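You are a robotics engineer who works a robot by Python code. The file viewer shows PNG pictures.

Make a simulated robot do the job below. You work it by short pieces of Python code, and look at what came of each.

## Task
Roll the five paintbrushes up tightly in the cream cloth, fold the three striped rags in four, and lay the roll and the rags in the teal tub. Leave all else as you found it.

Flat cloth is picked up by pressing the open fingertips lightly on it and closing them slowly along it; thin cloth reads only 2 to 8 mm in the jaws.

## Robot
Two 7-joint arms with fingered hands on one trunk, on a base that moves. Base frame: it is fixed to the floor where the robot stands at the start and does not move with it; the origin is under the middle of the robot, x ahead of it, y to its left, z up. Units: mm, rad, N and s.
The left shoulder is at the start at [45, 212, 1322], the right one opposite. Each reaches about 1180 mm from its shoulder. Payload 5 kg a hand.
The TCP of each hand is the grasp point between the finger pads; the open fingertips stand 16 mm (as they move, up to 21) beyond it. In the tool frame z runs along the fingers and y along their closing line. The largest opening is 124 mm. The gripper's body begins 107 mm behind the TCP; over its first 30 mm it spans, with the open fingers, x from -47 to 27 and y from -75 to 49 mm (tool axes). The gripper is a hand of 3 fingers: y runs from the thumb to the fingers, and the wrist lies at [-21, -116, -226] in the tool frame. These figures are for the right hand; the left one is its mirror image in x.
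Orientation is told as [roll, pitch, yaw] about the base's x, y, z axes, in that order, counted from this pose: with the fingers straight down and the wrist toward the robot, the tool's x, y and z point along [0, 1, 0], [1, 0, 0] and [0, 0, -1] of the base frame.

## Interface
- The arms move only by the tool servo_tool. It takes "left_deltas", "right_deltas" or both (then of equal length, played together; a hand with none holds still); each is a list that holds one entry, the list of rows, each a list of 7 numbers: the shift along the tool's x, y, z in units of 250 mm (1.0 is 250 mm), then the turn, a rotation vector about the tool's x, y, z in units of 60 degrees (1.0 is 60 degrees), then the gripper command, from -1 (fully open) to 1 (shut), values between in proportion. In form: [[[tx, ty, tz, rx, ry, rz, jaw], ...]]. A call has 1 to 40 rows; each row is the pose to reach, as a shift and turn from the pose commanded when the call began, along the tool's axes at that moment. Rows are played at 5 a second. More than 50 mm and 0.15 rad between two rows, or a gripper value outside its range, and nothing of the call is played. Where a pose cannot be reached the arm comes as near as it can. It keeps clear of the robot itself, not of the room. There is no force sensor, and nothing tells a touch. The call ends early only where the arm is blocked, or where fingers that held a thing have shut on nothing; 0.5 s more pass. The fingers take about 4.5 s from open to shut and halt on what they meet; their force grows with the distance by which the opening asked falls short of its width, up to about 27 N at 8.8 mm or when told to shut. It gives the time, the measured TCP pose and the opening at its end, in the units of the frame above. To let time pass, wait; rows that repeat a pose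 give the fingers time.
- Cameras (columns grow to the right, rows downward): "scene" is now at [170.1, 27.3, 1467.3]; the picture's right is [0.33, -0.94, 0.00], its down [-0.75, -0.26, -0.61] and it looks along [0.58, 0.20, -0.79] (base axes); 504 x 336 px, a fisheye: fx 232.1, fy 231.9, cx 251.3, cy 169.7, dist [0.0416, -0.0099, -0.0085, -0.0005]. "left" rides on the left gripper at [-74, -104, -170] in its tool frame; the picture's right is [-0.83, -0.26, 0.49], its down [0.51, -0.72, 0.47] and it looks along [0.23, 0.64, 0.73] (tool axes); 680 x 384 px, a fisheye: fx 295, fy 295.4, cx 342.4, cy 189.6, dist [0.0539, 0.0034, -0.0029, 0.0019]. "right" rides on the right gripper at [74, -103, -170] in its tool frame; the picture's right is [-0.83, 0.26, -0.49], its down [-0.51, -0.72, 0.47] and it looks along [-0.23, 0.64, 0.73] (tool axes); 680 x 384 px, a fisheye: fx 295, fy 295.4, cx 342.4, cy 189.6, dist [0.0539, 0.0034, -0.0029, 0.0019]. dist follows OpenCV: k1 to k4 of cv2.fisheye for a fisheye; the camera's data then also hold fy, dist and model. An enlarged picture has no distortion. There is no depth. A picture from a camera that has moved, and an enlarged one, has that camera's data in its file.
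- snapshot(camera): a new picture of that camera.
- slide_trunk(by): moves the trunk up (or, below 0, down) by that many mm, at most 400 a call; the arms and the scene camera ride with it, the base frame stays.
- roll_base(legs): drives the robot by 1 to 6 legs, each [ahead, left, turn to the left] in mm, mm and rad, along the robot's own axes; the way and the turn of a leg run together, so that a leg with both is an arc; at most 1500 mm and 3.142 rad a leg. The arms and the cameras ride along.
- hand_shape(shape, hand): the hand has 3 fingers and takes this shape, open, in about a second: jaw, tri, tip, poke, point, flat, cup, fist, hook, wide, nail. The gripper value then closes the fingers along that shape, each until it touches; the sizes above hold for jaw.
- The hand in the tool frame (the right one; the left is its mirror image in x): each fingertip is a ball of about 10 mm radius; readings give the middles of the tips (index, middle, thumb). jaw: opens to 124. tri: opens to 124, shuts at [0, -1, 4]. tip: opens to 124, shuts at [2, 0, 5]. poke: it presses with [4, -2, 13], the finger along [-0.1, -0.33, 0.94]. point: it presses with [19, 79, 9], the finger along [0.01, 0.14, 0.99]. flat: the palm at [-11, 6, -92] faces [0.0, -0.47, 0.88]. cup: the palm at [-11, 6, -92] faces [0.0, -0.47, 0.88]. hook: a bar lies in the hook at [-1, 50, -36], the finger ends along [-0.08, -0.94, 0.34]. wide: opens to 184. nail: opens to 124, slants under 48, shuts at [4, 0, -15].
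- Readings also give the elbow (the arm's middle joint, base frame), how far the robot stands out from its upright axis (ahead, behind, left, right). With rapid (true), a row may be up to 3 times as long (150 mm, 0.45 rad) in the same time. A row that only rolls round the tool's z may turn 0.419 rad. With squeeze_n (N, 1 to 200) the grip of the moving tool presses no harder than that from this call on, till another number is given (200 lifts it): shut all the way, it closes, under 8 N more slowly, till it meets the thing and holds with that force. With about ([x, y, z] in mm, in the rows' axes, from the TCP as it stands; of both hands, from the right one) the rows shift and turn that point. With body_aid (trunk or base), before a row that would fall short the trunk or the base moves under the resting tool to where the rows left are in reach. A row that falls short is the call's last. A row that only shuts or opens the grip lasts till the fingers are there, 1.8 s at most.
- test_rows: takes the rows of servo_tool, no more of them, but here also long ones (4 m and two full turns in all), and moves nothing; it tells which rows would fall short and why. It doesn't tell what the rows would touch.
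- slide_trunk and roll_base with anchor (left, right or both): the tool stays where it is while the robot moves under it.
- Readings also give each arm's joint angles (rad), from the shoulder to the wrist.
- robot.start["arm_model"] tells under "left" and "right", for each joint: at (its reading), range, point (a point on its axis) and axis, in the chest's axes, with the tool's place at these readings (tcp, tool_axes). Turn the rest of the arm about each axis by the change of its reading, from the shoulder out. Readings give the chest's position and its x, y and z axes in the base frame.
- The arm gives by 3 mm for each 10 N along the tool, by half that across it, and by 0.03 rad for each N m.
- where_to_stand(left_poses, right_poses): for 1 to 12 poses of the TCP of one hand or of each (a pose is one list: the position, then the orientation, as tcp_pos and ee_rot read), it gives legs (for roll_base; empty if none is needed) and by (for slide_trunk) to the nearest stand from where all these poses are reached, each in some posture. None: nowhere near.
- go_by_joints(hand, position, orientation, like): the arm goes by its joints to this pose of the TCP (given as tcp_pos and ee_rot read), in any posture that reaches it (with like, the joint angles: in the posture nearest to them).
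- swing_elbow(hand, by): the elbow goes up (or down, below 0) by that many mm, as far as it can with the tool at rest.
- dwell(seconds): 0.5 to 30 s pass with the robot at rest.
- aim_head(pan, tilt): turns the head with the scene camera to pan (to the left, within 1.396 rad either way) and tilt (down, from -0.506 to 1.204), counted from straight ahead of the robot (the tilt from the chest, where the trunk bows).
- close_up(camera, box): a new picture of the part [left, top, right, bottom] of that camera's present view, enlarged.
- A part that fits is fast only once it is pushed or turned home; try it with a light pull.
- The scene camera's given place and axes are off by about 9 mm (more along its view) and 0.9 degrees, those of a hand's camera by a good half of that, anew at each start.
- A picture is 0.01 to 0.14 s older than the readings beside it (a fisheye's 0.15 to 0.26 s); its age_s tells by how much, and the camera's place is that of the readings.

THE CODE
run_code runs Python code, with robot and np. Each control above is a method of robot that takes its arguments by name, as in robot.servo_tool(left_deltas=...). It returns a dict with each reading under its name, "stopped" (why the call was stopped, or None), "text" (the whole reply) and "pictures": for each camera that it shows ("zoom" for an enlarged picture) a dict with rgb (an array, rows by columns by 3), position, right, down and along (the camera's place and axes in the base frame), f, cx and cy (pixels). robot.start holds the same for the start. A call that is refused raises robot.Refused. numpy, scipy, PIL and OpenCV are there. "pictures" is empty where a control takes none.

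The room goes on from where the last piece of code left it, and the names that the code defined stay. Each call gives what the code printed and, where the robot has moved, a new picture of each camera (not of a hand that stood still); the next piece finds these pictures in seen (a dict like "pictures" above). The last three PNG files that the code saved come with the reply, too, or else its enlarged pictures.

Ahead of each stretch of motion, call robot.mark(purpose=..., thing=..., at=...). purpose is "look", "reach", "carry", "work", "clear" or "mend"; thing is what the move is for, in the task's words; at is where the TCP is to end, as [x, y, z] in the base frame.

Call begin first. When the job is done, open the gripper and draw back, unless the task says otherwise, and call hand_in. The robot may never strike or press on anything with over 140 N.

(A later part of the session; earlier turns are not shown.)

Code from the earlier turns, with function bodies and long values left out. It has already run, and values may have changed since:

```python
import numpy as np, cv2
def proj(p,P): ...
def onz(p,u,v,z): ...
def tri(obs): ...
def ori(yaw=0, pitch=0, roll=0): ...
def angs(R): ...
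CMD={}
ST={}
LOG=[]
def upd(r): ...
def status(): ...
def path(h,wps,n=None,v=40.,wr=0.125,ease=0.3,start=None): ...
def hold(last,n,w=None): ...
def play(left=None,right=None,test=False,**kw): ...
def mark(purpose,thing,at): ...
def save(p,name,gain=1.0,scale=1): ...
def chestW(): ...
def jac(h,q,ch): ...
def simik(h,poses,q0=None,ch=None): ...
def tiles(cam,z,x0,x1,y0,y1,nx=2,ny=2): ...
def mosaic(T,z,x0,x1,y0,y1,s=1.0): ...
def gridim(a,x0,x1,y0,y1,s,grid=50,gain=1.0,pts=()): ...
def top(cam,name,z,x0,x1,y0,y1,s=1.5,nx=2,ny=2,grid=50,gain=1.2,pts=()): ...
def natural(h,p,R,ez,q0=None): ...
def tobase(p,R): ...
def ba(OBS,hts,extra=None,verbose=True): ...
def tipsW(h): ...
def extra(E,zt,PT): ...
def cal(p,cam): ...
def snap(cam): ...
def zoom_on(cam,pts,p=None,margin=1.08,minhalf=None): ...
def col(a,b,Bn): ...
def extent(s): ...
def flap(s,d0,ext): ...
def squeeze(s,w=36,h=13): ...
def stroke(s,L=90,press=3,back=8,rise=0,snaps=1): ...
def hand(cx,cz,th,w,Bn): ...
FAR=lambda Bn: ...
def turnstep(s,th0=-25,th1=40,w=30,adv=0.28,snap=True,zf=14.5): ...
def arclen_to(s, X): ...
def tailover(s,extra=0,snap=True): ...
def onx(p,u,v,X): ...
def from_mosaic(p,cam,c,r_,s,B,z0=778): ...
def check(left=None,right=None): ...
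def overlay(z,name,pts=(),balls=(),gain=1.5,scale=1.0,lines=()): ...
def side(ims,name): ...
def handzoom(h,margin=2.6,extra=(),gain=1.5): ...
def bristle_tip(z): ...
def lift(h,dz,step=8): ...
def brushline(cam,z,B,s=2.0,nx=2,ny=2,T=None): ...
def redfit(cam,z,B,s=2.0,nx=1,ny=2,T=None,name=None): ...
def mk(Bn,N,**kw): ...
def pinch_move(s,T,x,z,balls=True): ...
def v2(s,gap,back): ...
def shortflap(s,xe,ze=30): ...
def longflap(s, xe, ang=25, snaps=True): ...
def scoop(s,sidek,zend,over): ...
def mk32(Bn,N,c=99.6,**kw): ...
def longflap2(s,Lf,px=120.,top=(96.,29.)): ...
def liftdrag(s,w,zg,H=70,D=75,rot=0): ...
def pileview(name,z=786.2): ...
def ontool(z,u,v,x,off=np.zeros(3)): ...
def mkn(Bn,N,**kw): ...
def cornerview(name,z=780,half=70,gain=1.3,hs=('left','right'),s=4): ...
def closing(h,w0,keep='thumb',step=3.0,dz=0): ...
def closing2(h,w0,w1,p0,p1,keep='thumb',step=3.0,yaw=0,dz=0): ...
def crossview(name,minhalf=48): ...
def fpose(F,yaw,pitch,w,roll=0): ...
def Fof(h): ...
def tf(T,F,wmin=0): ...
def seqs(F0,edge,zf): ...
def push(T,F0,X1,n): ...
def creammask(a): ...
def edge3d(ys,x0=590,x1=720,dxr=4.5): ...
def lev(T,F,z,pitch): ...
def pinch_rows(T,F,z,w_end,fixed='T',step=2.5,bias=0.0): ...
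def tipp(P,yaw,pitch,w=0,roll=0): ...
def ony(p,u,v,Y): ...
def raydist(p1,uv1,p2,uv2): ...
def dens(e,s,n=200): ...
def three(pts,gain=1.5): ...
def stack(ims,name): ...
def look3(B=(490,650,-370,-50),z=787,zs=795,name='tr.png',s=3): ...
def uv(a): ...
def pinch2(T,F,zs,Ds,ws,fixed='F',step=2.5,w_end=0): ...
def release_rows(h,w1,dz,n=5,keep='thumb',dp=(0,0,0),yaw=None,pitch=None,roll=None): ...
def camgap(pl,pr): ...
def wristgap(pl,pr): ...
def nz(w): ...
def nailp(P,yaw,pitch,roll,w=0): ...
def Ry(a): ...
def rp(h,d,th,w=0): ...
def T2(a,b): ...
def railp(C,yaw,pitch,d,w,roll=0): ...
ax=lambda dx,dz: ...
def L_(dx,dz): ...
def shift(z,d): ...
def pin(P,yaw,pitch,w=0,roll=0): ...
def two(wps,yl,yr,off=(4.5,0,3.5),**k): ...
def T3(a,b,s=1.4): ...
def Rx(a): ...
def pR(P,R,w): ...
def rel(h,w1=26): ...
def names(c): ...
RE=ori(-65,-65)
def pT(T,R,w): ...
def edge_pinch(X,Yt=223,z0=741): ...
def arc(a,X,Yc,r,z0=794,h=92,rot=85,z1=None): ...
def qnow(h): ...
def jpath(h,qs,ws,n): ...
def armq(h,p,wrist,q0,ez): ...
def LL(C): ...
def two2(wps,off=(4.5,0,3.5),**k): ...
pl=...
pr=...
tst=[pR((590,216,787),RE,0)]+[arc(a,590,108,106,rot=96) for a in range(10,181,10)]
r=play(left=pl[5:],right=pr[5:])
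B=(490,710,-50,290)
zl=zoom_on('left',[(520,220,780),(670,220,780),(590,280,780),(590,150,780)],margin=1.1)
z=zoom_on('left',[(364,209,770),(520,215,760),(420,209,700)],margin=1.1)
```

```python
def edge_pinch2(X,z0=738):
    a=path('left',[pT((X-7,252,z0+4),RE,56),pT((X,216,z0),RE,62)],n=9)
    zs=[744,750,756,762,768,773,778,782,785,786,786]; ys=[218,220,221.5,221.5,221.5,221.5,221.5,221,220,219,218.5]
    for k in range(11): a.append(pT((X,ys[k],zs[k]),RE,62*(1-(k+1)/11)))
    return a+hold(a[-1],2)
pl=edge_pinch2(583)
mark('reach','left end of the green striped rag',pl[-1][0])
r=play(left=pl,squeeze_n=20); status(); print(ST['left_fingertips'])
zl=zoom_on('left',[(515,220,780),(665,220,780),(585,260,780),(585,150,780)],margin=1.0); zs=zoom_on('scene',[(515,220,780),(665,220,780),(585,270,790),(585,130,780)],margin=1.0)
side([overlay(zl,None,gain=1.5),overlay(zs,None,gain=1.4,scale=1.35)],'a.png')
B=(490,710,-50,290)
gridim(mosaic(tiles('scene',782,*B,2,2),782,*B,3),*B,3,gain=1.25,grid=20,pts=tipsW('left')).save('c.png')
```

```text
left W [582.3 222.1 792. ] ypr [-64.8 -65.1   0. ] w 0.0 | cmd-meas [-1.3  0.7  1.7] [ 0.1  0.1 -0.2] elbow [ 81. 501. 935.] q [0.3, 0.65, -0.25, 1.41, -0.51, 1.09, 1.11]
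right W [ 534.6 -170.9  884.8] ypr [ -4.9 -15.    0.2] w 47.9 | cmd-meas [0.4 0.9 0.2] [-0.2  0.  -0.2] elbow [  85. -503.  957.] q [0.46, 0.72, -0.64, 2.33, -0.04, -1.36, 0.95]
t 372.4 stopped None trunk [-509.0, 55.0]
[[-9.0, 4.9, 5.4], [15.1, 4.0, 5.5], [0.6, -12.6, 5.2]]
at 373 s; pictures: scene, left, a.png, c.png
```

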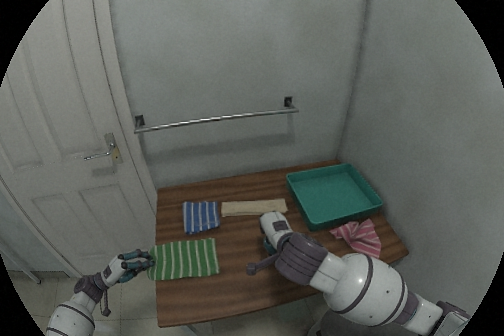

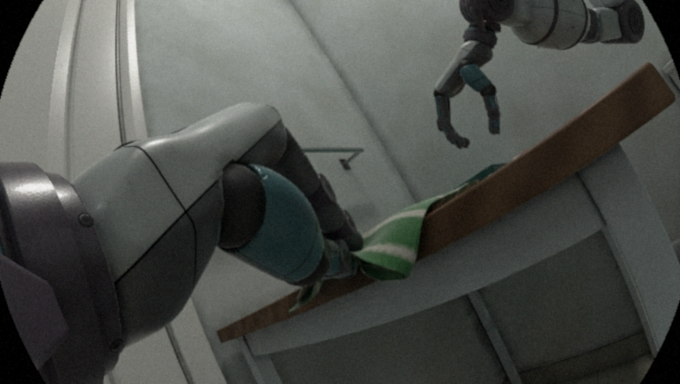

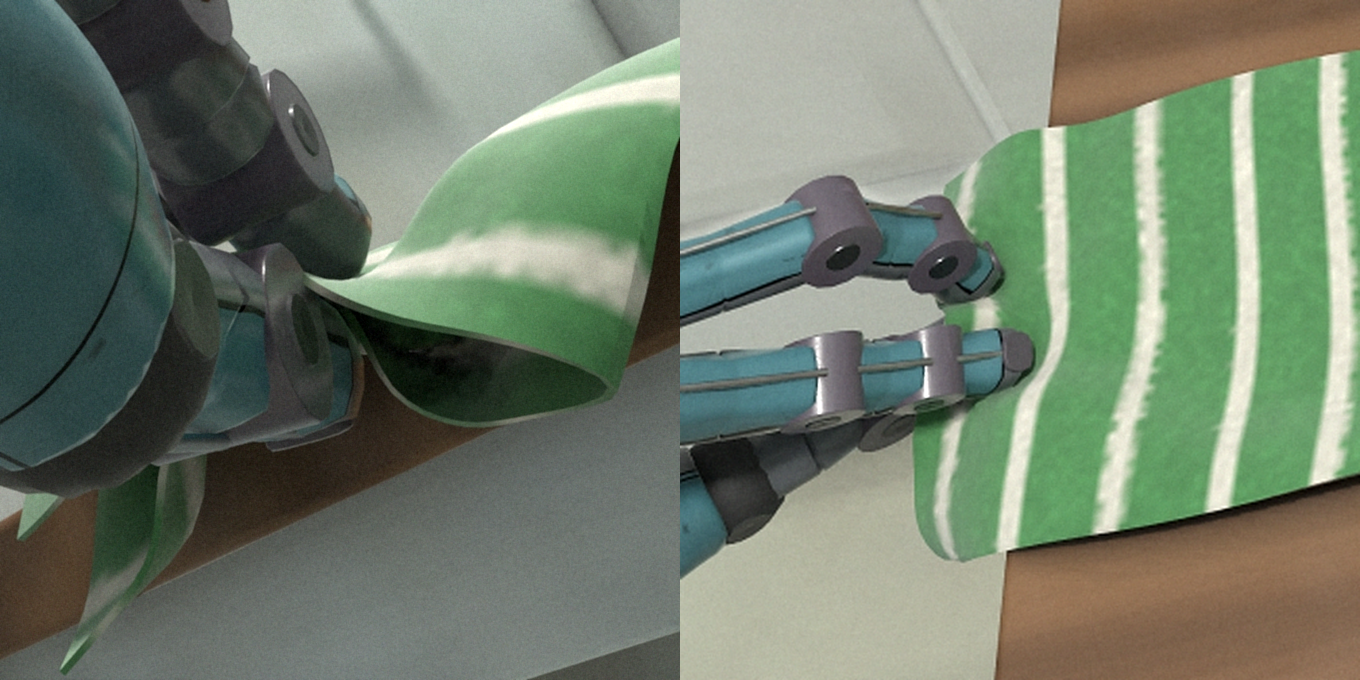

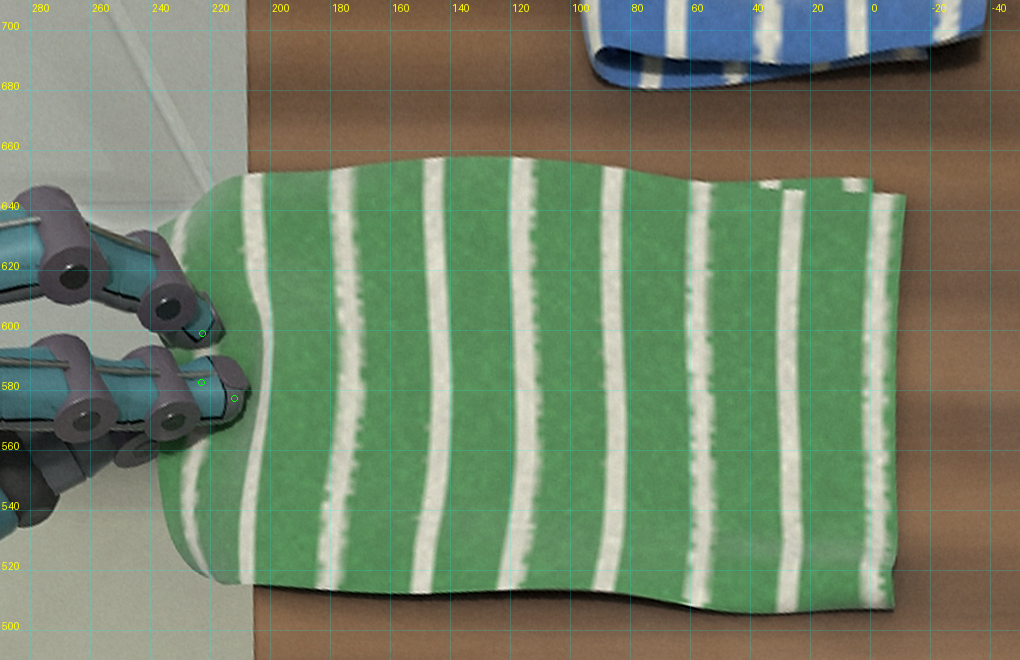

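```python
pl=path('left',[arc(a,583,123,94,h=82,rot=85) for a in (12,30,50,70,90,110,130)],n=15)
check(pl,None)
mark('work','green striped rag, second fold',(583,31,810))
r=play(left=pl,squeeze_n=20); status()
zl=zoom_on('left',[(505,170,780),(665,170,780),(505,-20,780),(665,-20,780)],margin=1.0); zr=zoom_on('right',[(505,150,780),(665,150,780),(583,40,880),(505,-20,780),(665,-20,780)],margin=1.0)
side([overlay(zl,None,gain=1.5),overlay(zr,None,gain=1.5)],'a.png')
B=(490,710,-50,220)
gridim(mosaic(tiles('scene',782,*B,2,2),782,*B,3),*B,3,gain=1.25,grid=20,pts=tipsW('left')).save('c.png')
```

```text
left rows 15 err 0.3 0.001 elbow min [ 74. 511. 942.] max [ 267.  631. 1129.] end [ 267.  567. 1080.] margin [1.43, 1.07, 1.47, 0.42, 0.57, 0.95, 0.2]
left W [580.8  61.7 862.4] ypr [-79.5  -5.8  22.2] w 0.0 | cmd-meas [-0.5  1.   0.9] [ 0.1  0.4 -0.2] elbow [ 256.  560. 1061.] q [0.92, 0.87, -1.01, 2.09, -2.3, 0.81, 2.76]
right W [ 534.5 -170.9  884.9] ypr [ -4.9 -15.    0.2] w 47.9 | cmd-meas [0.5 0.9 0.1] [-0.2  0.  -0.2] elbow [  84. -502.  957.] q [0.46, 0.72, -0.64, 2.33, -0.04, -1.36, 0.95]
t 376.8 stopped None trunk [-509.0, 55.0]
at 377 s; pictures: scene, left, a.png, c.png
```

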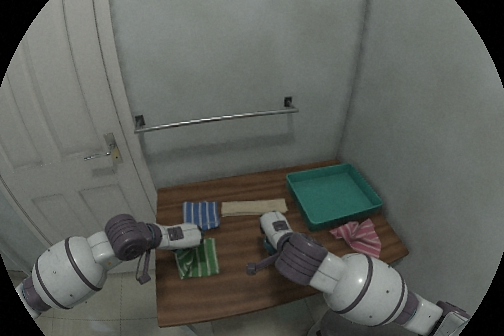

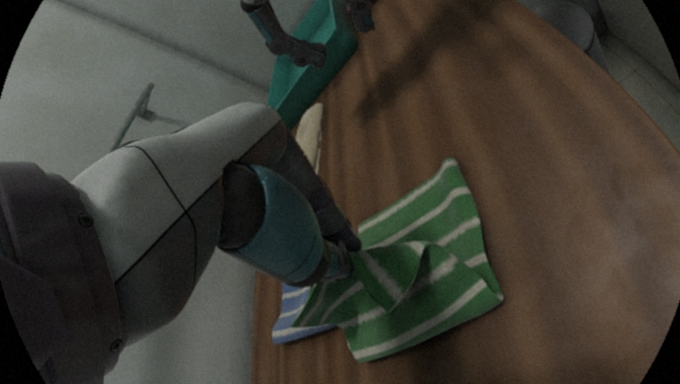

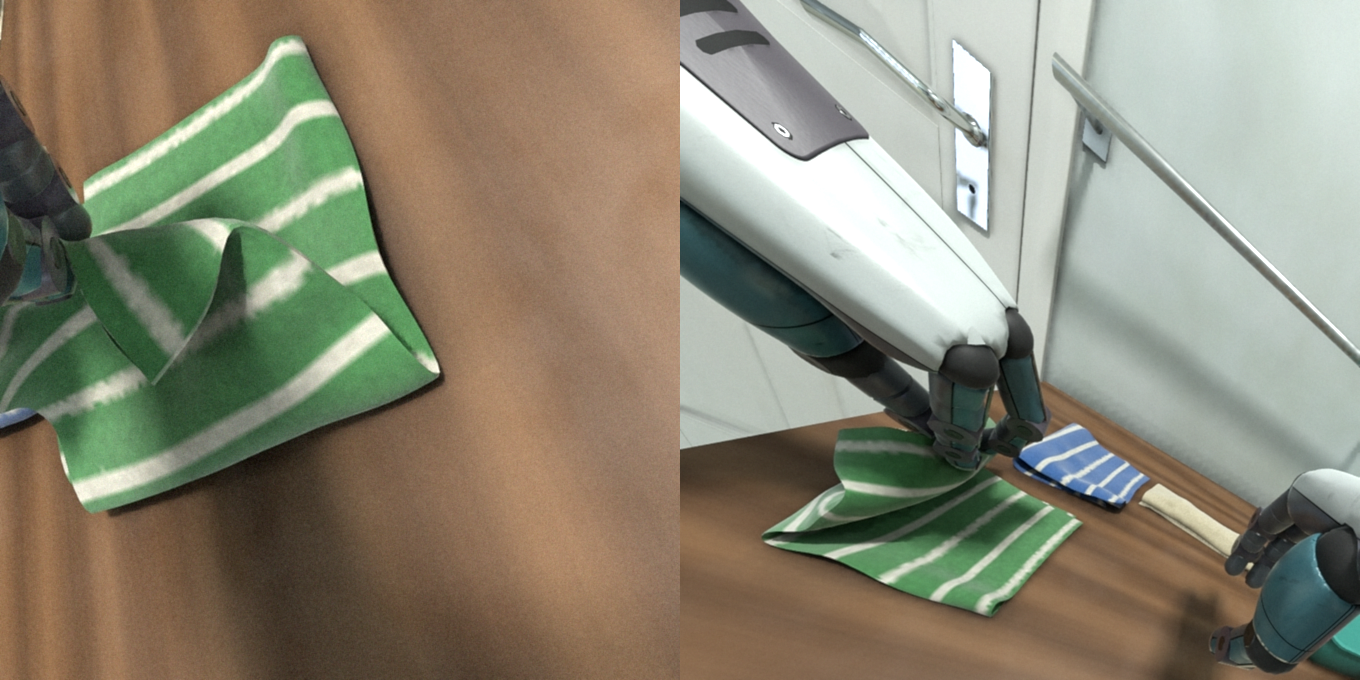

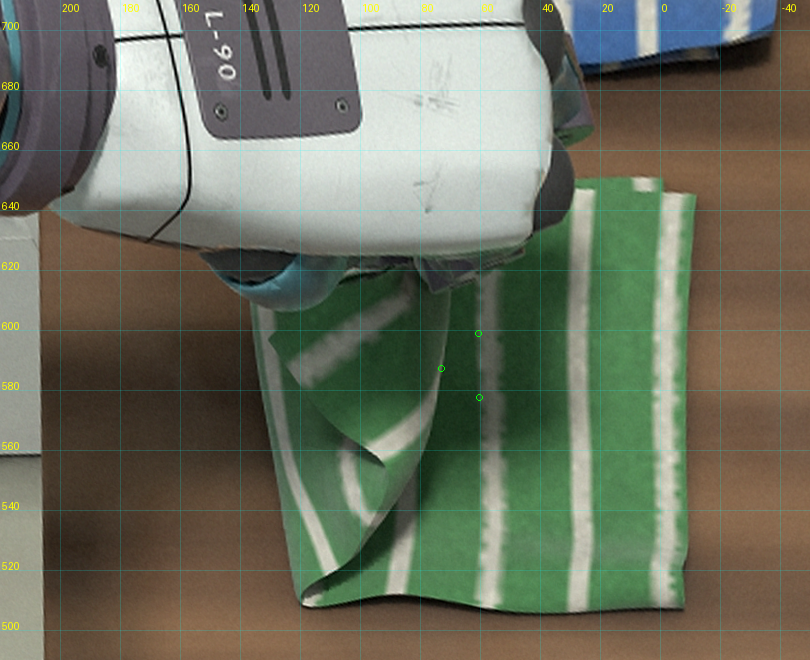

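```python
pl=path('left',[pR((582,44,838),Rx(74)@RE,0),pR((582,31,818),Rx(87)@RE,0),pR((582,26,806),Rx(95)@RE,0)],n=8)
check(pl,None)
r=play(left=pl,squeeze_n=20); status()
zl=zoom_on('left',[(505,150,780),(665,150,780),(505,-20,780),(665,-20,780)],margin=1.0); zr=zoom_on('right',[(505,130,780),(665,130,780),(583,40,850),(505,-20,780),(665,-20,780)],margin=1.0)
side([overlay(zl,None,gain=1.6),overlay(zr,None,gain=1.6)],'a.png')
```

```text
left rows 8 err 0.3 0.0 elbow min [ 263.  430. 1025.] max [ 350.  553. 1059.] end [ 350.  430. 1025.] margin [1.89, 0.95, 1.32, 0.42, 0.24, 0.57, 0.18]
left W [580.4  21.7 810.7] ypr [-77.9  27.3  28.5] w 0.0 | cmd-meas [-1.1  0.9  0.8] [ 0.1  0.2 -0.4] elbow [ 339.  424. 1010.] q [1.03, 0.54, -1.19, 1.96, -2.65, 1.46, 2.79]
right W [ 534.6 -170.9  884.9] ypr [ -4.9 -15.    0.2] w 47.9 | cmd-meas [0.4 0.9 0.1] [-0.2  0.  -0.2] elbow [  85. -503.  957.] q [0.46, 0.72, -0.64, 2.33, -0.04, -1.36, 0.95]
t 378.9 stopped None trunk [-509.0, 55.0]
at 379 s; pictures: scene, left, a.png
```

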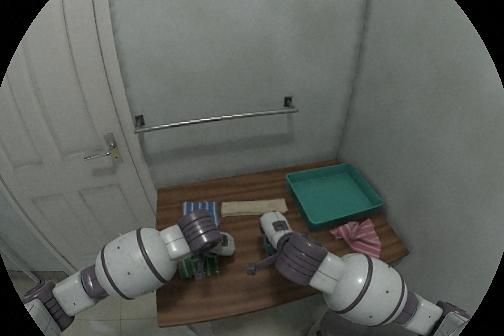

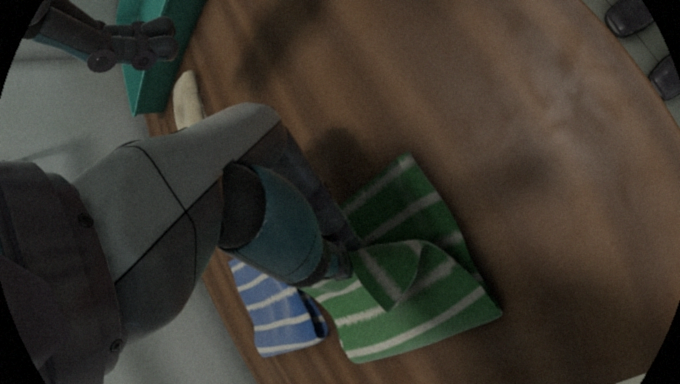

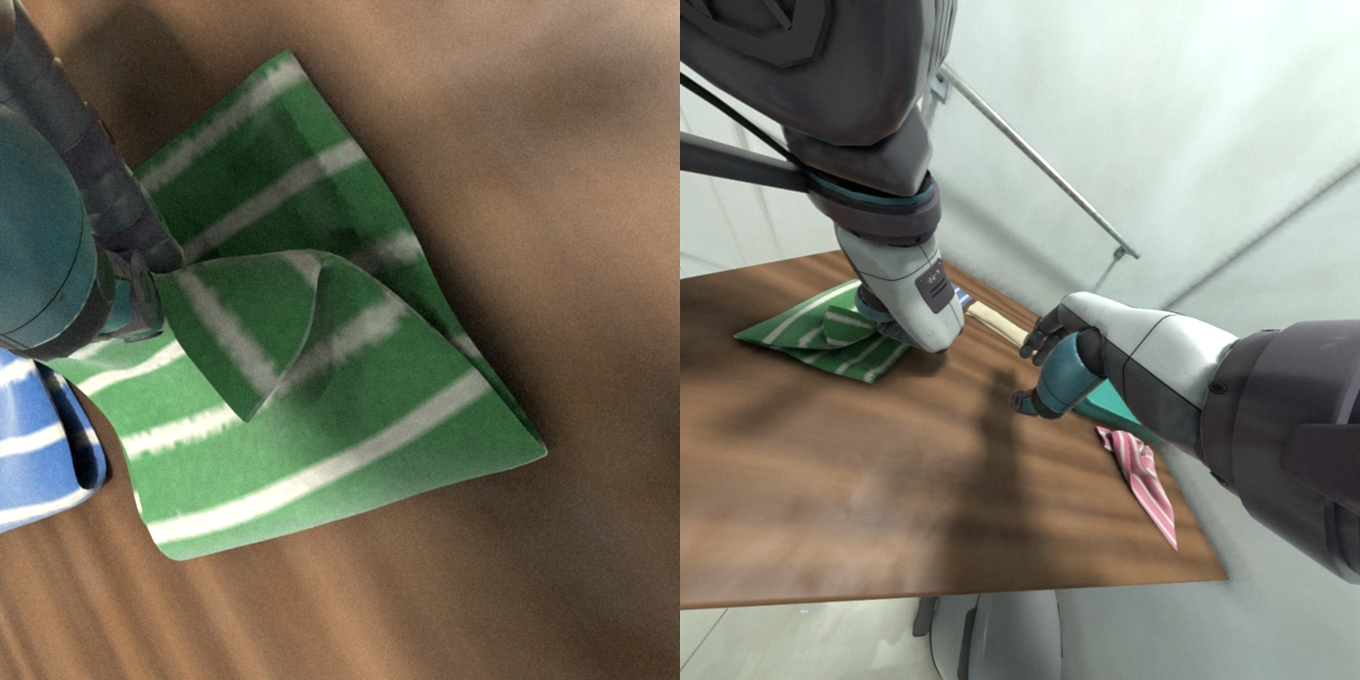

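```python
T0=CMD['left'][0]+CMD['left'][1]@np.array([0,-5,7.5]); print(T0)
pl=[pT(T0+np.array([-3,-3,6])*k/6,Rx(95-24*k/6)@RE,28*k/6) for k in range(1,7)]
mark('clear','green striped rag',pl[-1][0])
r=play(left=pl,squeeze_n=200); status()
zl=zoom_on('left',[(505,150,780),(665,150,780),(505,-20,780),(665,-20,780)],margin=1.0); zr=zoom_on('right',[(505,130,780),(665,130,780),(505,-20,780),(665,-20,780)],margin=0.8)
side([overlay(zl,None,gain=1.6),overlay(zr,None,gain=1.6)],'a.png')
```

```text
[581.3  30.6 807.9]
left W [580.1   7.4 818.6] ypr [-79.4   3.8  23.8] w 23.6 | cmd-meas [-1.3  0.5  0.9] [ 0.   0.2 -0.3] elbow [ 280.  481. 1000.] q [0.89, 0.66, -1.02, 2.02, -2.51, 1.05, 2.78]
right W [ 534.5 -170.8  885.3] ypr [ -4.9 -15.    0.2] w 47.9 | cmd-meas [ 0.5  0.8 -0.3] [-0.2  0.  -0.2] elbow [  85. -503.  957.] q [0.46, 0.72, -0.63, 2.34, -0.04, -1.36, 0.95]
t 380.6 stopped None trunk [-509.0, 55.0]
at 381 s; pictures: scene, left, a.png
```

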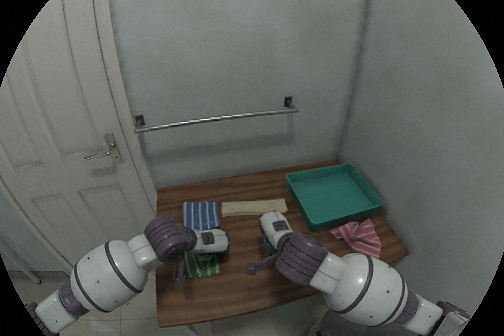

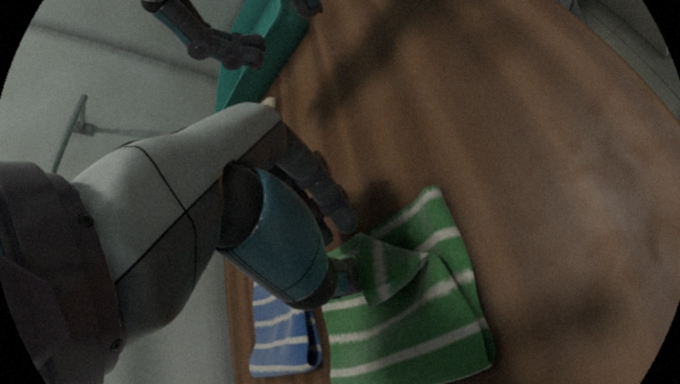

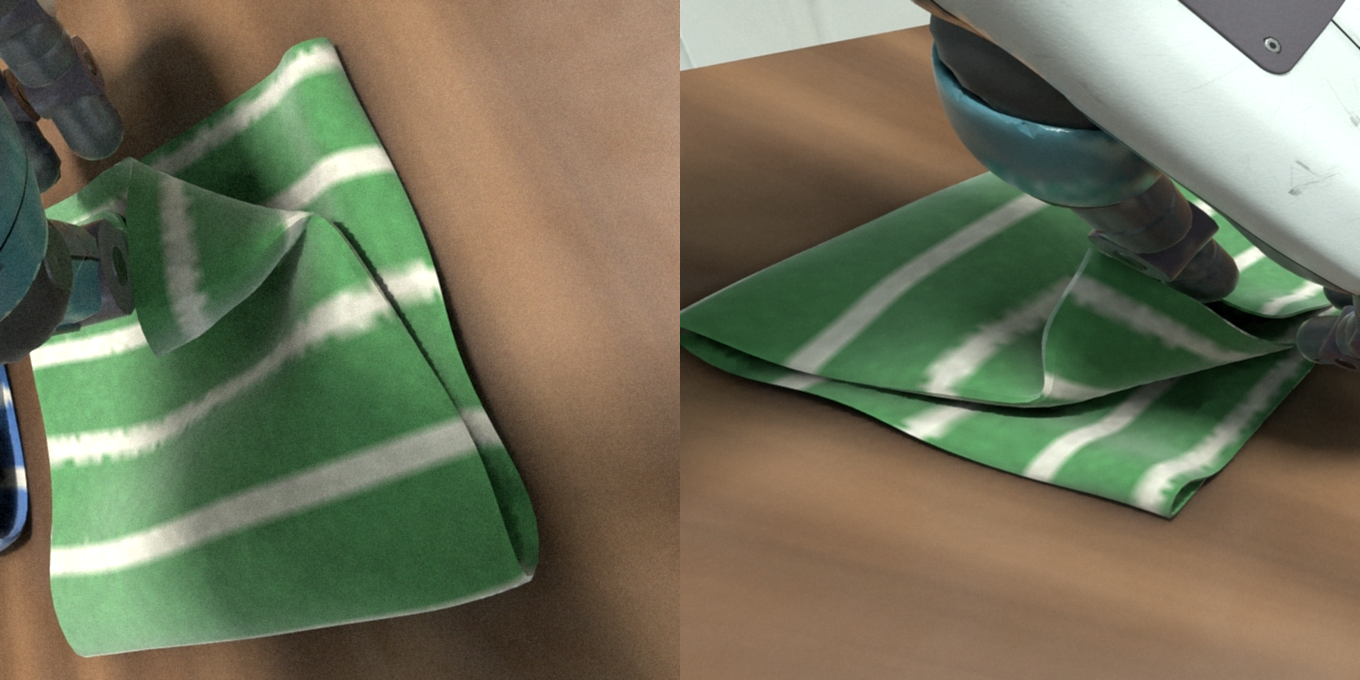

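```python
zr_=shift(zr,[-4.5,0,-2.5])
for nm,a,b in [('hinge near',(310,212),(365,400)),('hinge far',(133,158),(615,345)),('tip',(160,355),(410,250)),('low corner',(330,40),(490,517)),('fold near',(535,575),(5,320))]:
    print(nm,tri([(zl,*a),(zr_,*b)]))
print(tipsW('left').round())
```

```text
hinge near (array([523.3,  33.2, 794.8]), array([1.3, 1.3]))
hinge far (array([579.9,  -6.4, 792.3]), array([0.6, 0.6]))
tip (array([566.9,  54.3, 813.7]), array([0.4, 0.4]))
low corner (array([509.2, -11.5, 777.4]), array([0.9, 0.9]))
fold near (array([513.4, 109.3, 785.6]), array([0.7, 0.7]))
[[578. -15. 809.]
 [600. -11. 819.]
 [577.  30. 817.]]
at 381 s; pictures: none, as the robot has not moved
```

```python
RS=Rx(48)@RE
pl=path('left',[pT((590,45,822),Rx(62)@RE,38),pT((584,76,816),RS,48),pT((566,80,803),RS,52)],n=9)
pl+=path('left',[pT((560,50,801.5),RS,52),pT((545,20,802),RS,52),pT((524,-12,805),RS,52),pT((512,-30,815),RS,52)],n=13,start=pl[-1])
check(pl,None)
print([(a[0]+a[1]@np.array([-8,a[2]/2+8,6])).round().tolist() for a in pl[::3]])
print(min(np.linalg.norm(a[0]+a[1]@np.array([0,55,-30])-CMD['right'][0]) for a in pl),camgap(pl,[CMD['right']]*len(pl)))
```

```text
left rows 22 err 0.2 0.001 elbow min [200. 487. 957.] max [ 278.  566. 1036.] end [200. 487. 957.] margin [1.8, 1.06, 1.55, 0.4, 0.38, 0.98, 0.22]
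[[581.0, -13.0, 812.0], [591.0, -2.0, 827.0], [588.0, 17.0, 834.0], [569.0, 14.0, 822.0], [563.0, -16.0, 821.0], [546.0, -46.0, 822.0], [527.0, -75.0, 825.0], [516.0, -92.0, 835.0]]
72.83637805405789 175.15509305129797
at 381 s; pictures: none, as the robot has not moved
```

```python
import inspect
status()
s=snap('scene'); overlay(s,'s.png',scale=2)
zl=zoom_on('left',[(490,-30,790),(680,130,790),(490,130,790),(680,-30,790)]); overlay(zl,'a.png',gain=1.5,scale=1.4)
zr=zoom_on('right',[(490,-30,790),(680,130,790),(490,130,790),(680,-30,790)]); overlay(zr,'b.png',gain=1.5,scale=1.4)
print(len(pl)); 
for x in pl: print(x[0].round(),np.round(angs(x[1])),round(x[2]))
```

```text
left W [580.1   7.4 818.6] ypr [-79.4   3.8  23.8] w 23.6 | cmd-meas [-1.3  0.5  0.9] [ 0.   0.2 -0.3] elbow [ 280.  481. 1000.] q [0.89, 0.66, -1.02, 2.02, -2.51, 1.05, 2.78]
right W [ 534.5 -170.8  885.3] ypr [ -4.9 -15.    0.2] w 47.9 | cmd-meas [ 0.5  0.8 -0.3] [-0.2  0.  -0.2] elbow [  85. -503.  957.] q [0.46, 0.72, -0.63, 2.34, -0.04, -1.36, 0.95]
t 380.6 stopped None trunk [-509.0, 55.0]
22
[582.  10. 822.] [-80.   2.  23.] 30
[588.  14. 827.] [-80.  -1.  23.] 33
[591.  20. 831.] [-80.  -4.  22.] 37
[591.  27. 831.] [-80.  -8.  22.] 40
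[591.  36. 832.] [-80. -11.  21.] 42
[589.  44. 832.] [-79. -15.  20.] 45
[587.  50. 832.] [-79. -18.  20.] 48
[577.  52. 826.] [-79. -19.  19.] 51
[569.  53. 820.] [-79. -19.  19.] 52
[568.  49. 819.] [-79. -19.  19.] 52
[567.  41. 819.] [-79. -19.  19.] 52
[565.  30. 818.] [-79. -19.  19.] 52
[562.  20. 818.] [-79. -19.  19.] 52
[557.   9. 818.] [-79. -19.  19.] 52
[551.  -1. 819.] [-79. -19.  19.] 52
[545. -11. 819.] [-79. -19.  19.] 52
[539. -21. 819.] [-79. -19.  19.] 52
[532. -31. 820.] [-79. -19.  19.] 52
[526. -40. 822.] [-79. -19.  19.] 52
[520. -49. 826.] [-79. -19.  19.] 52
[516. -54. 830.] [-79. -19.  19.] 52
[515. -57. 832.] [-79. -19.  19.] 52
at 381 s; pictures: s.png, a.png, b.png
```

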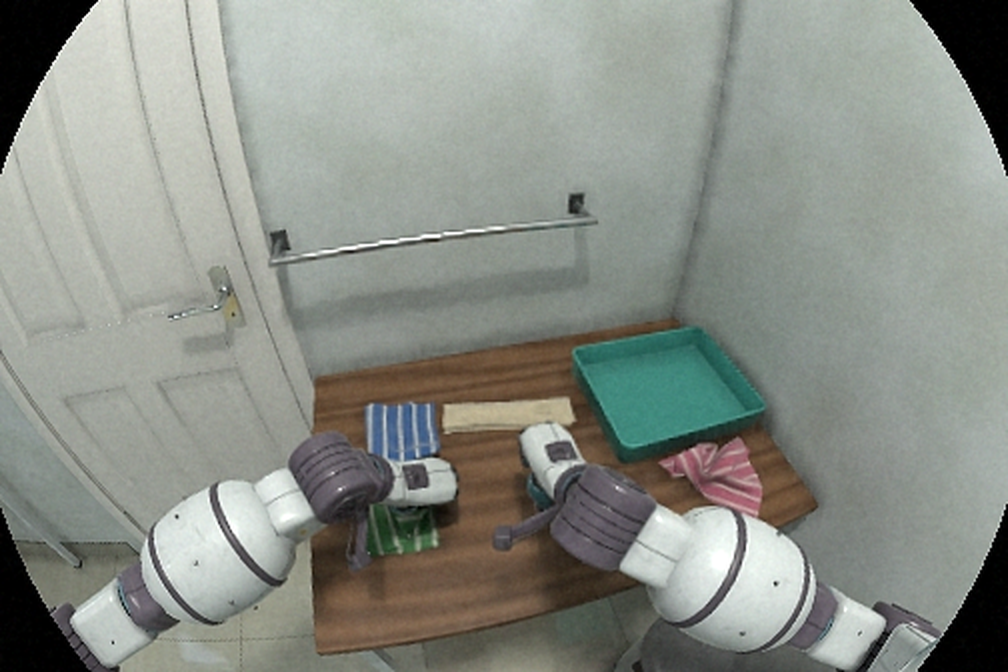

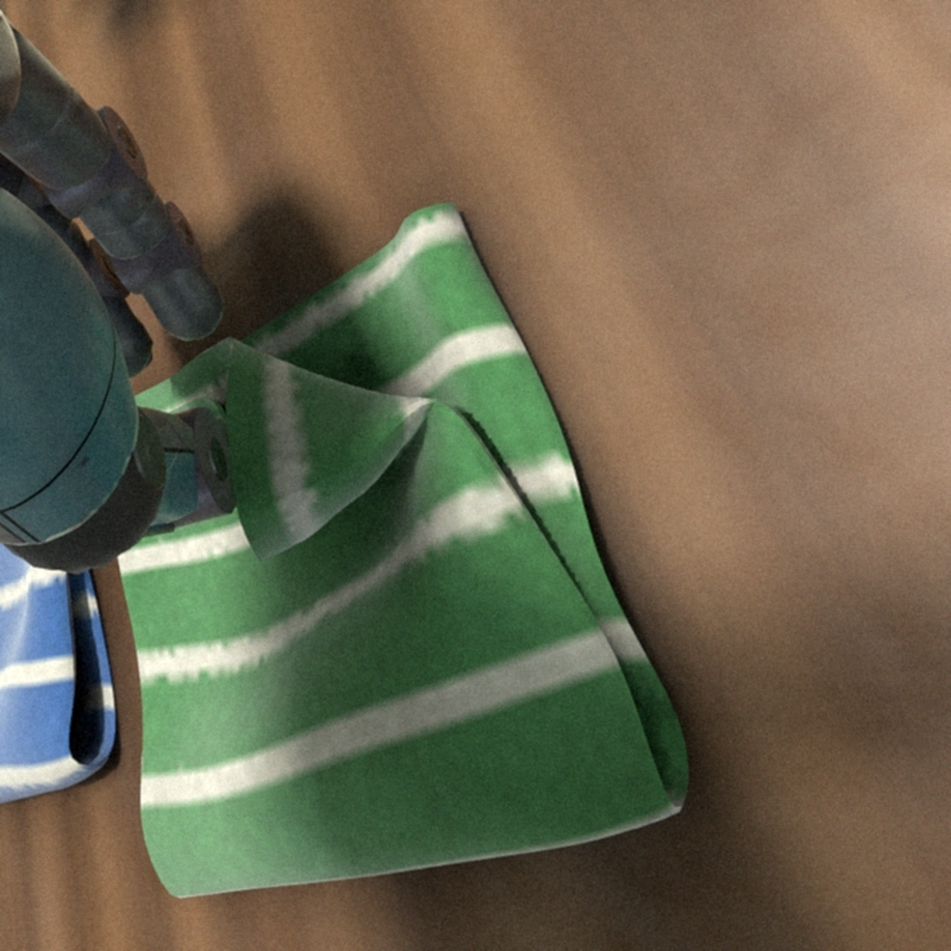

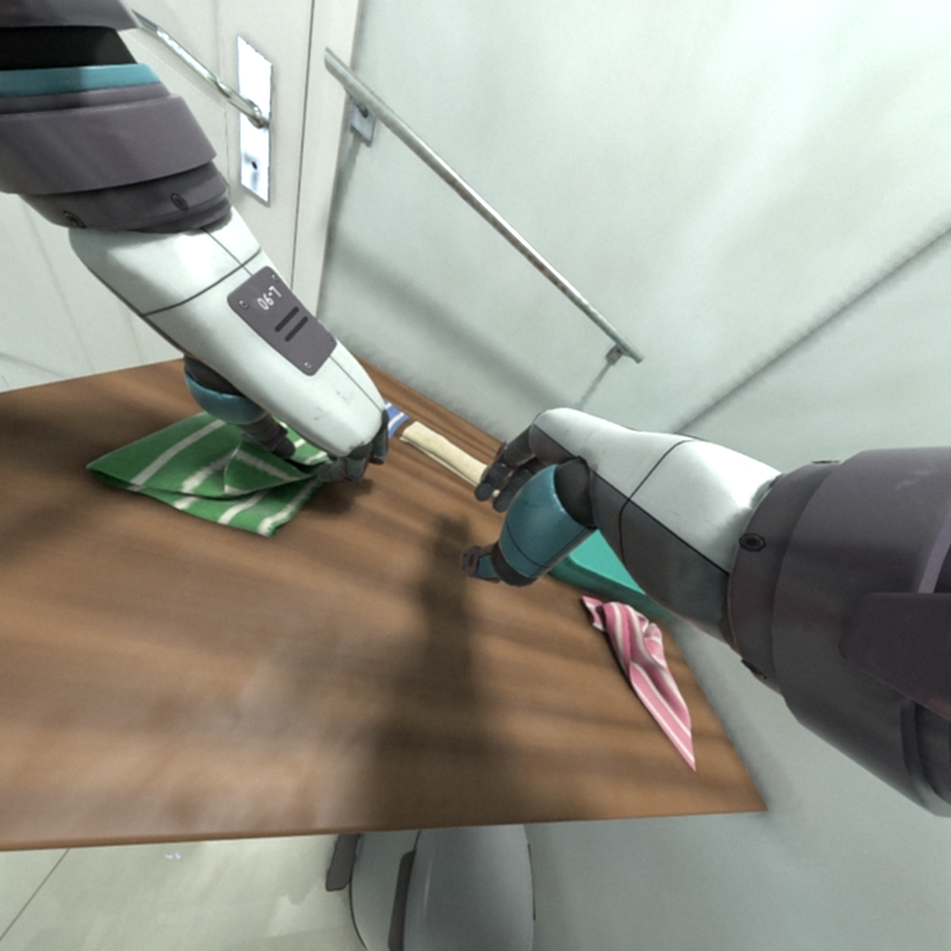

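```python
pts=[(380,-420,785),(600,-420,785),(380,-670,785),(600,-670,785)]
zs=zoom_on('scene',pts); overlay(zs,'a.png',gain=1.25,scale=2.0)
zr=zoom_on('right',pts); overlay(zr,'b.png',gain=1.4,scale=1.4)
B=(370,630,-690,-400)
c=gridim(mosaic(tiles('scene',785,*B,1,1),785,*B,3),*B,3,gain=1.25,grid=20)
stack([c],'c.png')
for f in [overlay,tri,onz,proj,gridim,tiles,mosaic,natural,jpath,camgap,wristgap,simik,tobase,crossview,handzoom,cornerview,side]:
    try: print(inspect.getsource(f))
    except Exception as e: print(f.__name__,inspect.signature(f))
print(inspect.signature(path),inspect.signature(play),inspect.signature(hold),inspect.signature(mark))
```

```text
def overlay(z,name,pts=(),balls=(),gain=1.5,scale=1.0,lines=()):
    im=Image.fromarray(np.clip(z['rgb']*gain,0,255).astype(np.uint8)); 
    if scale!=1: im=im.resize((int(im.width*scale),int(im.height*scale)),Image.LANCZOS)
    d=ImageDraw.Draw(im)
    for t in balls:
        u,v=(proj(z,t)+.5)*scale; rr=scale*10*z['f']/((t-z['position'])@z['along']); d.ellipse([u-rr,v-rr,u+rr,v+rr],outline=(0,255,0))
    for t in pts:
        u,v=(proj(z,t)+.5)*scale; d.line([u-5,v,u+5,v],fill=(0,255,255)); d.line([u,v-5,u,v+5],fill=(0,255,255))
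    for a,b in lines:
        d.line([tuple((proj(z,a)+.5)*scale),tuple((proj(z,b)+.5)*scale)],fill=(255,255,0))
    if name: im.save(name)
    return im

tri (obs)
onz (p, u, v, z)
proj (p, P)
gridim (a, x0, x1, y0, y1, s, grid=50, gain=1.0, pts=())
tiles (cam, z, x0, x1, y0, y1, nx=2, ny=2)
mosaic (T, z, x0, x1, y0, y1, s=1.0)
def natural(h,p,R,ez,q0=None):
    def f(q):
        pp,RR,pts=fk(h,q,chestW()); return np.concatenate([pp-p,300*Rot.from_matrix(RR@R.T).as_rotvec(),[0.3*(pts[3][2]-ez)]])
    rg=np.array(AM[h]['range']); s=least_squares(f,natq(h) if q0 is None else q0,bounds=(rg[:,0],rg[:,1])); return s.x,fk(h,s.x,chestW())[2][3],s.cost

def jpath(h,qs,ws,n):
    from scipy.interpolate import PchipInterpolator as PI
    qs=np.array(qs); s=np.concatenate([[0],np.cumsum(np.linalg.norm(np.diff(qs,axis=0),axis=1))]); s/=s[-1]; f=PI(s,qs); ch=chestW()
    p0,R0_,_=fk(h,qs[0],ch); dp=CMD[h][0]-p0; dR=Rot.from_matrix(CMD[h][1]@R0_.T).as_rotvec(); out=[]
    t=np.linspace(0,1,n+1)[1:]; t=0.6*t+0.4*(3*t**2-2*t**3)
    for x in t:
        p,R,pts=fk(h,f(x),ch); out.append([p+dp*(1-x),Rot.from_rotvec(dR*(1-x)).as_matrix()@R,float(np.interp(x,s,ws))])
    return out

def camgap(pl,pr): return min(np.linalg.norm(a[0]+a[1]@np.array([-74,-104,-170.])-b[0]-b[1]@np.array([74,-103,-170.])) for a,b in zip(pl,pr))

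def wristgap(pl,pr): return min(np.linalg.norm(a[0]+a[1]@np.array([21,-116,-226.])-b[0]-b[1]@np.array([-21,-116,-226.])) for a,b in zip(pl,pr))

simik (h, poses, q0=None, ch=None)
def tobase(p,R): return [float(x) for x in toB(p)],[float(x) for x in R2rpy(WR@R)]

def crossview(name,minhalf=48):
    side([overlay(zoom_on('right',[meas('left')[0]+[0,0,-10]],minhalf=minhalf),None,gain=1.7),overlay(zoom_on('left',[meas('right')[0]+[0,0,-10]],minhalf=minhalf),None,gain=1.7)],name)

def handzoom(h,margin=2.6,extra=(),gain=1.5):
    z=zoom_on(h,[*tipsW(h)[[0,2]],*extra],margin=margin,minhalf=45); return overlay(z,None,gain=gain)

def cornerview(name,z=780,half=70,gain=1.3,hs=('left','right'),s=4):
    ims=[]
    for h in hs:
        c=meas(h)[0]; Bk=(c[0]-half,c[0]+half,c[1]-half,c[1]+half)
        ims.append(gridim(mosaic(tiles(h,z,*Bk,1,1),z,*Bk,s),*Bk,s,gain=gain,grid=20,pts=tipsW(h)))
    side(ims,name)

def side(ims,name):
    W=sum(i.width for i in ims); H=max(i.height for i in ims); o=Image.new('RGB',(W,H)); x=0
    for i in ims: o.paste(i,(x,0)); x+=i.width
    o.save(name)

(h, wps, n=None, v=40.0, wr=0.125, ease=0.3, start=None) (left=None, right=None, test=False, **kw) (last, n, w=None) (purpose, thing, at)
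at 381 s; pictures: a.png, b.png, c.png
```

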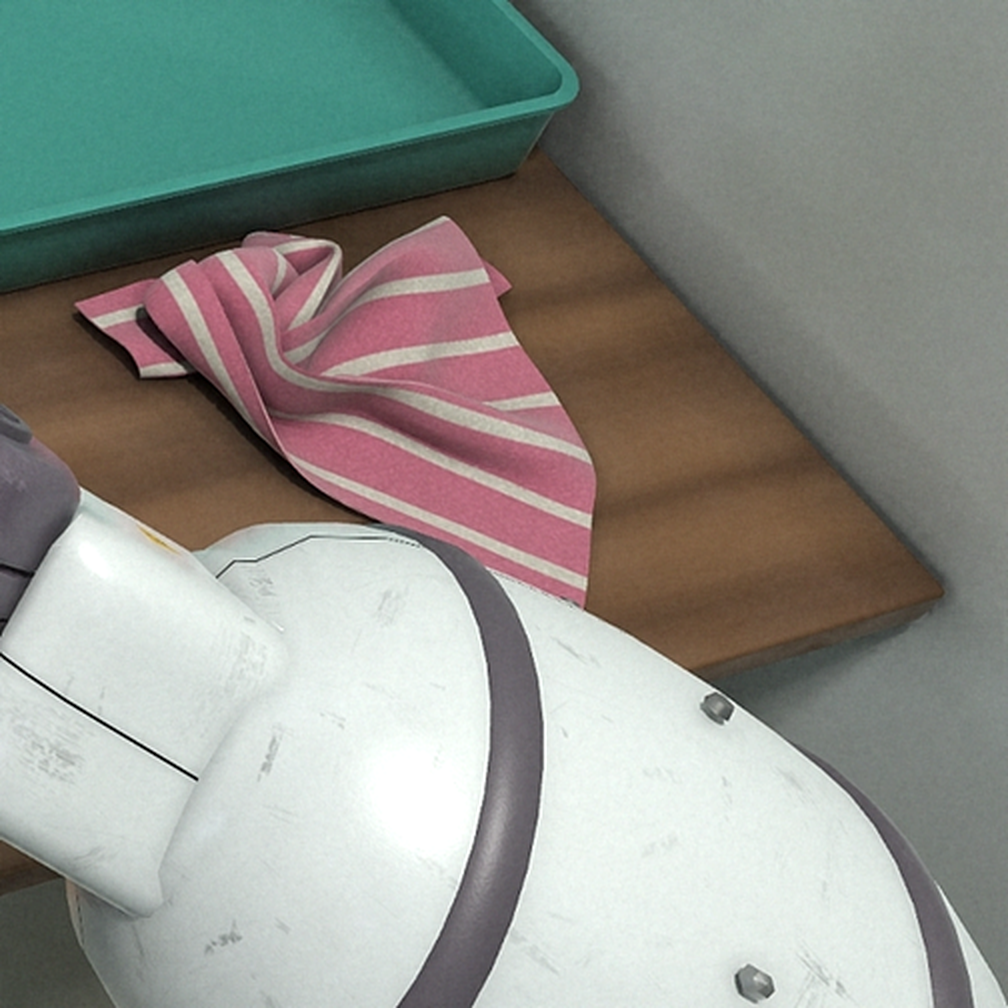

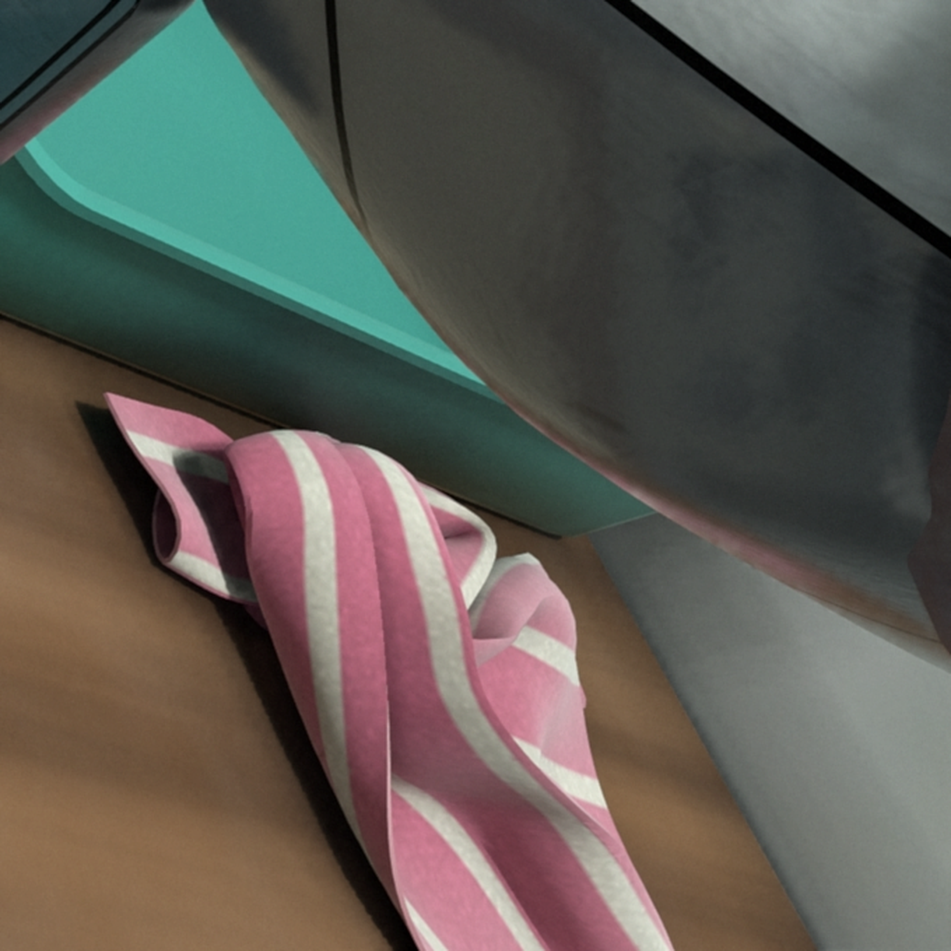

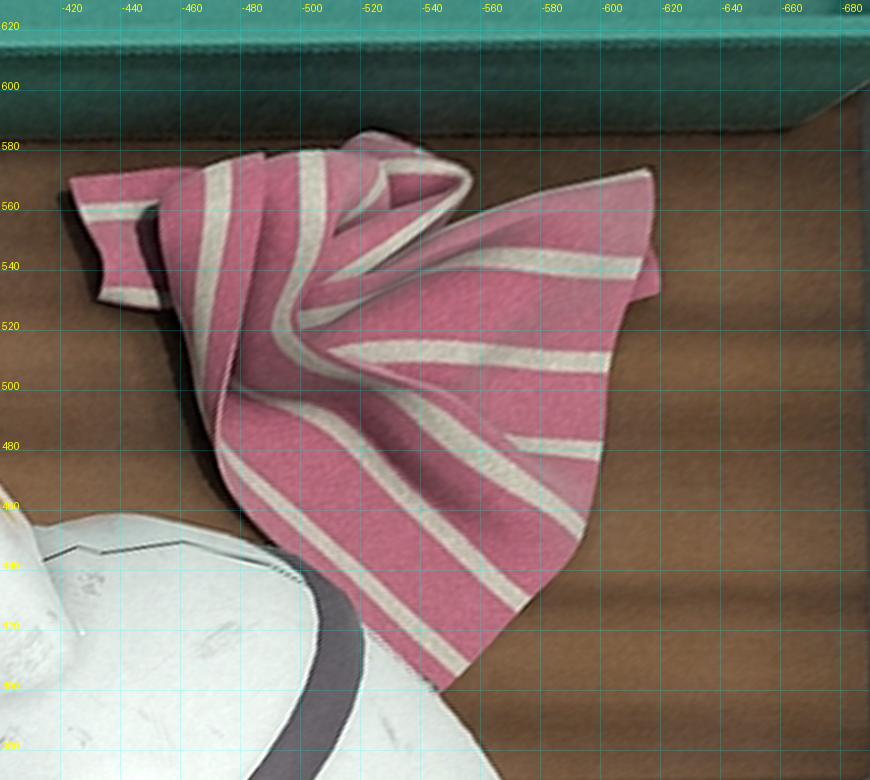

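```python
print(zs['position'])
print('D',tri([(zs,76/2,303/2),(zr,105/1.4,393/1.4)]))
for yaw,pt in ((0,-4),(-15,-4),(-30,-4),(15,-4)):
    pr=path('right',[[np.array([470,-380,885.]),ori(yaw*0.7,-10),54],[np.array([408,-538,845.]),ori(yaw,pt),60]],n=22)
    check(None,pr); print('gap',round(camgap(pl,pr)),round(wristgap(pl,pr)), 'wrist',(pr[-1][0]+pr[-1][1]@np.array([-21,-116,-226.])).round())
check(pl,None)
print(type(LOG),len(LOG)); print(LOG[-1] if len(str(LOG[-1]))<600 else str(LOG[-1])[:600])
```

```text
[ 175.   -25.9 1480.6]
D (array([ 566.7, -419. ,  794.4]), array([1.9, 1.9]))
right rows 22 err 0.2 0.0 elbow min [  -6. -678.  960.] max [  82. -506. 1421.] end [  42. -669. 1421.] margin [0.93, 0.72, 1.84, 0.15, 2.6, 0.65, 1.02]
gap 189 314 wrist [ 277. -559. 1062.]
right rows 22 err 0.2 0.0 elbow min [-114. -673.  959.] max [  83. -505. 1255.] end [-114. -652. 1230.] margin [0.39, 1.13, 1.94, 0.14, 2.41, 0.64, 1.63]
gap 188 314 wrist [ 276. -524. 1062.]
right rows 22 err 0.2 0.0 elbow min [-110. -655.  958.] max [  83. -504. 1198.] end [-110. -644. 1195.] margin [0.58, 1.12, 1.94, 0.13, 2.53, 0.64, 1.63]
gap 187 313 wrist [ 284. -490. 1062.]
right rows 22 err 0.3 0.001 elbow min [   4. -679.  960.] max [  82. -507. 1405.] end [  16. -673. 1403.] margin [1.07, 0.77, 1.69, 0.15, 2.54, 0.65, 1.27]
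gap 189 315 wrist [ 286. -592. 1062.]
left rows 22 err 0.2 0.001 elbow min [200. 487. 957.] max [ 278.  566. 1036.] end [200. 487. 957.] margin [1.8, 1.06, 1.55, 0.4, 0.38, 0.98, 0.22]
<class 'list'> 114
time: 380.6
left_tcp_pos: [555.7, 176.0, 818.6]
left_ee_rot: [0.415, 0.066, 0.457]
left_grip_width: 23.6
left_shape: jaw
left_fingertips: [[-9.3, 22.4, 4.6], [15.6, 21.3, 5.4], [-0.4, -22.9, 2.9]]
left_joint angles: [0.888, 0.663, -1.023, 2.023, -2.513, 1.052, 2.777]
left_elbow: [179.8, -240.0, 999.9]
right_tcp_pos: [739.6, 180.0, 885.3]
right_ee_rot: [0.004, -0.262, 1.758]
right_grip_width: 47.9
right_shape: jaw
right_fingertips: [[8.8, 33.2, 4.8], [-15.3, 33.7, 5.8], [-0.9, -35.0, 3.4]]
right_joint angles: [0.461, 0.717, -0.634, 2.337, -0.044, -1.361, 0.953]
right_elbow: [1180.1, -164.0, 957
at 381 s; pictures: none, as the robot has not moved
```

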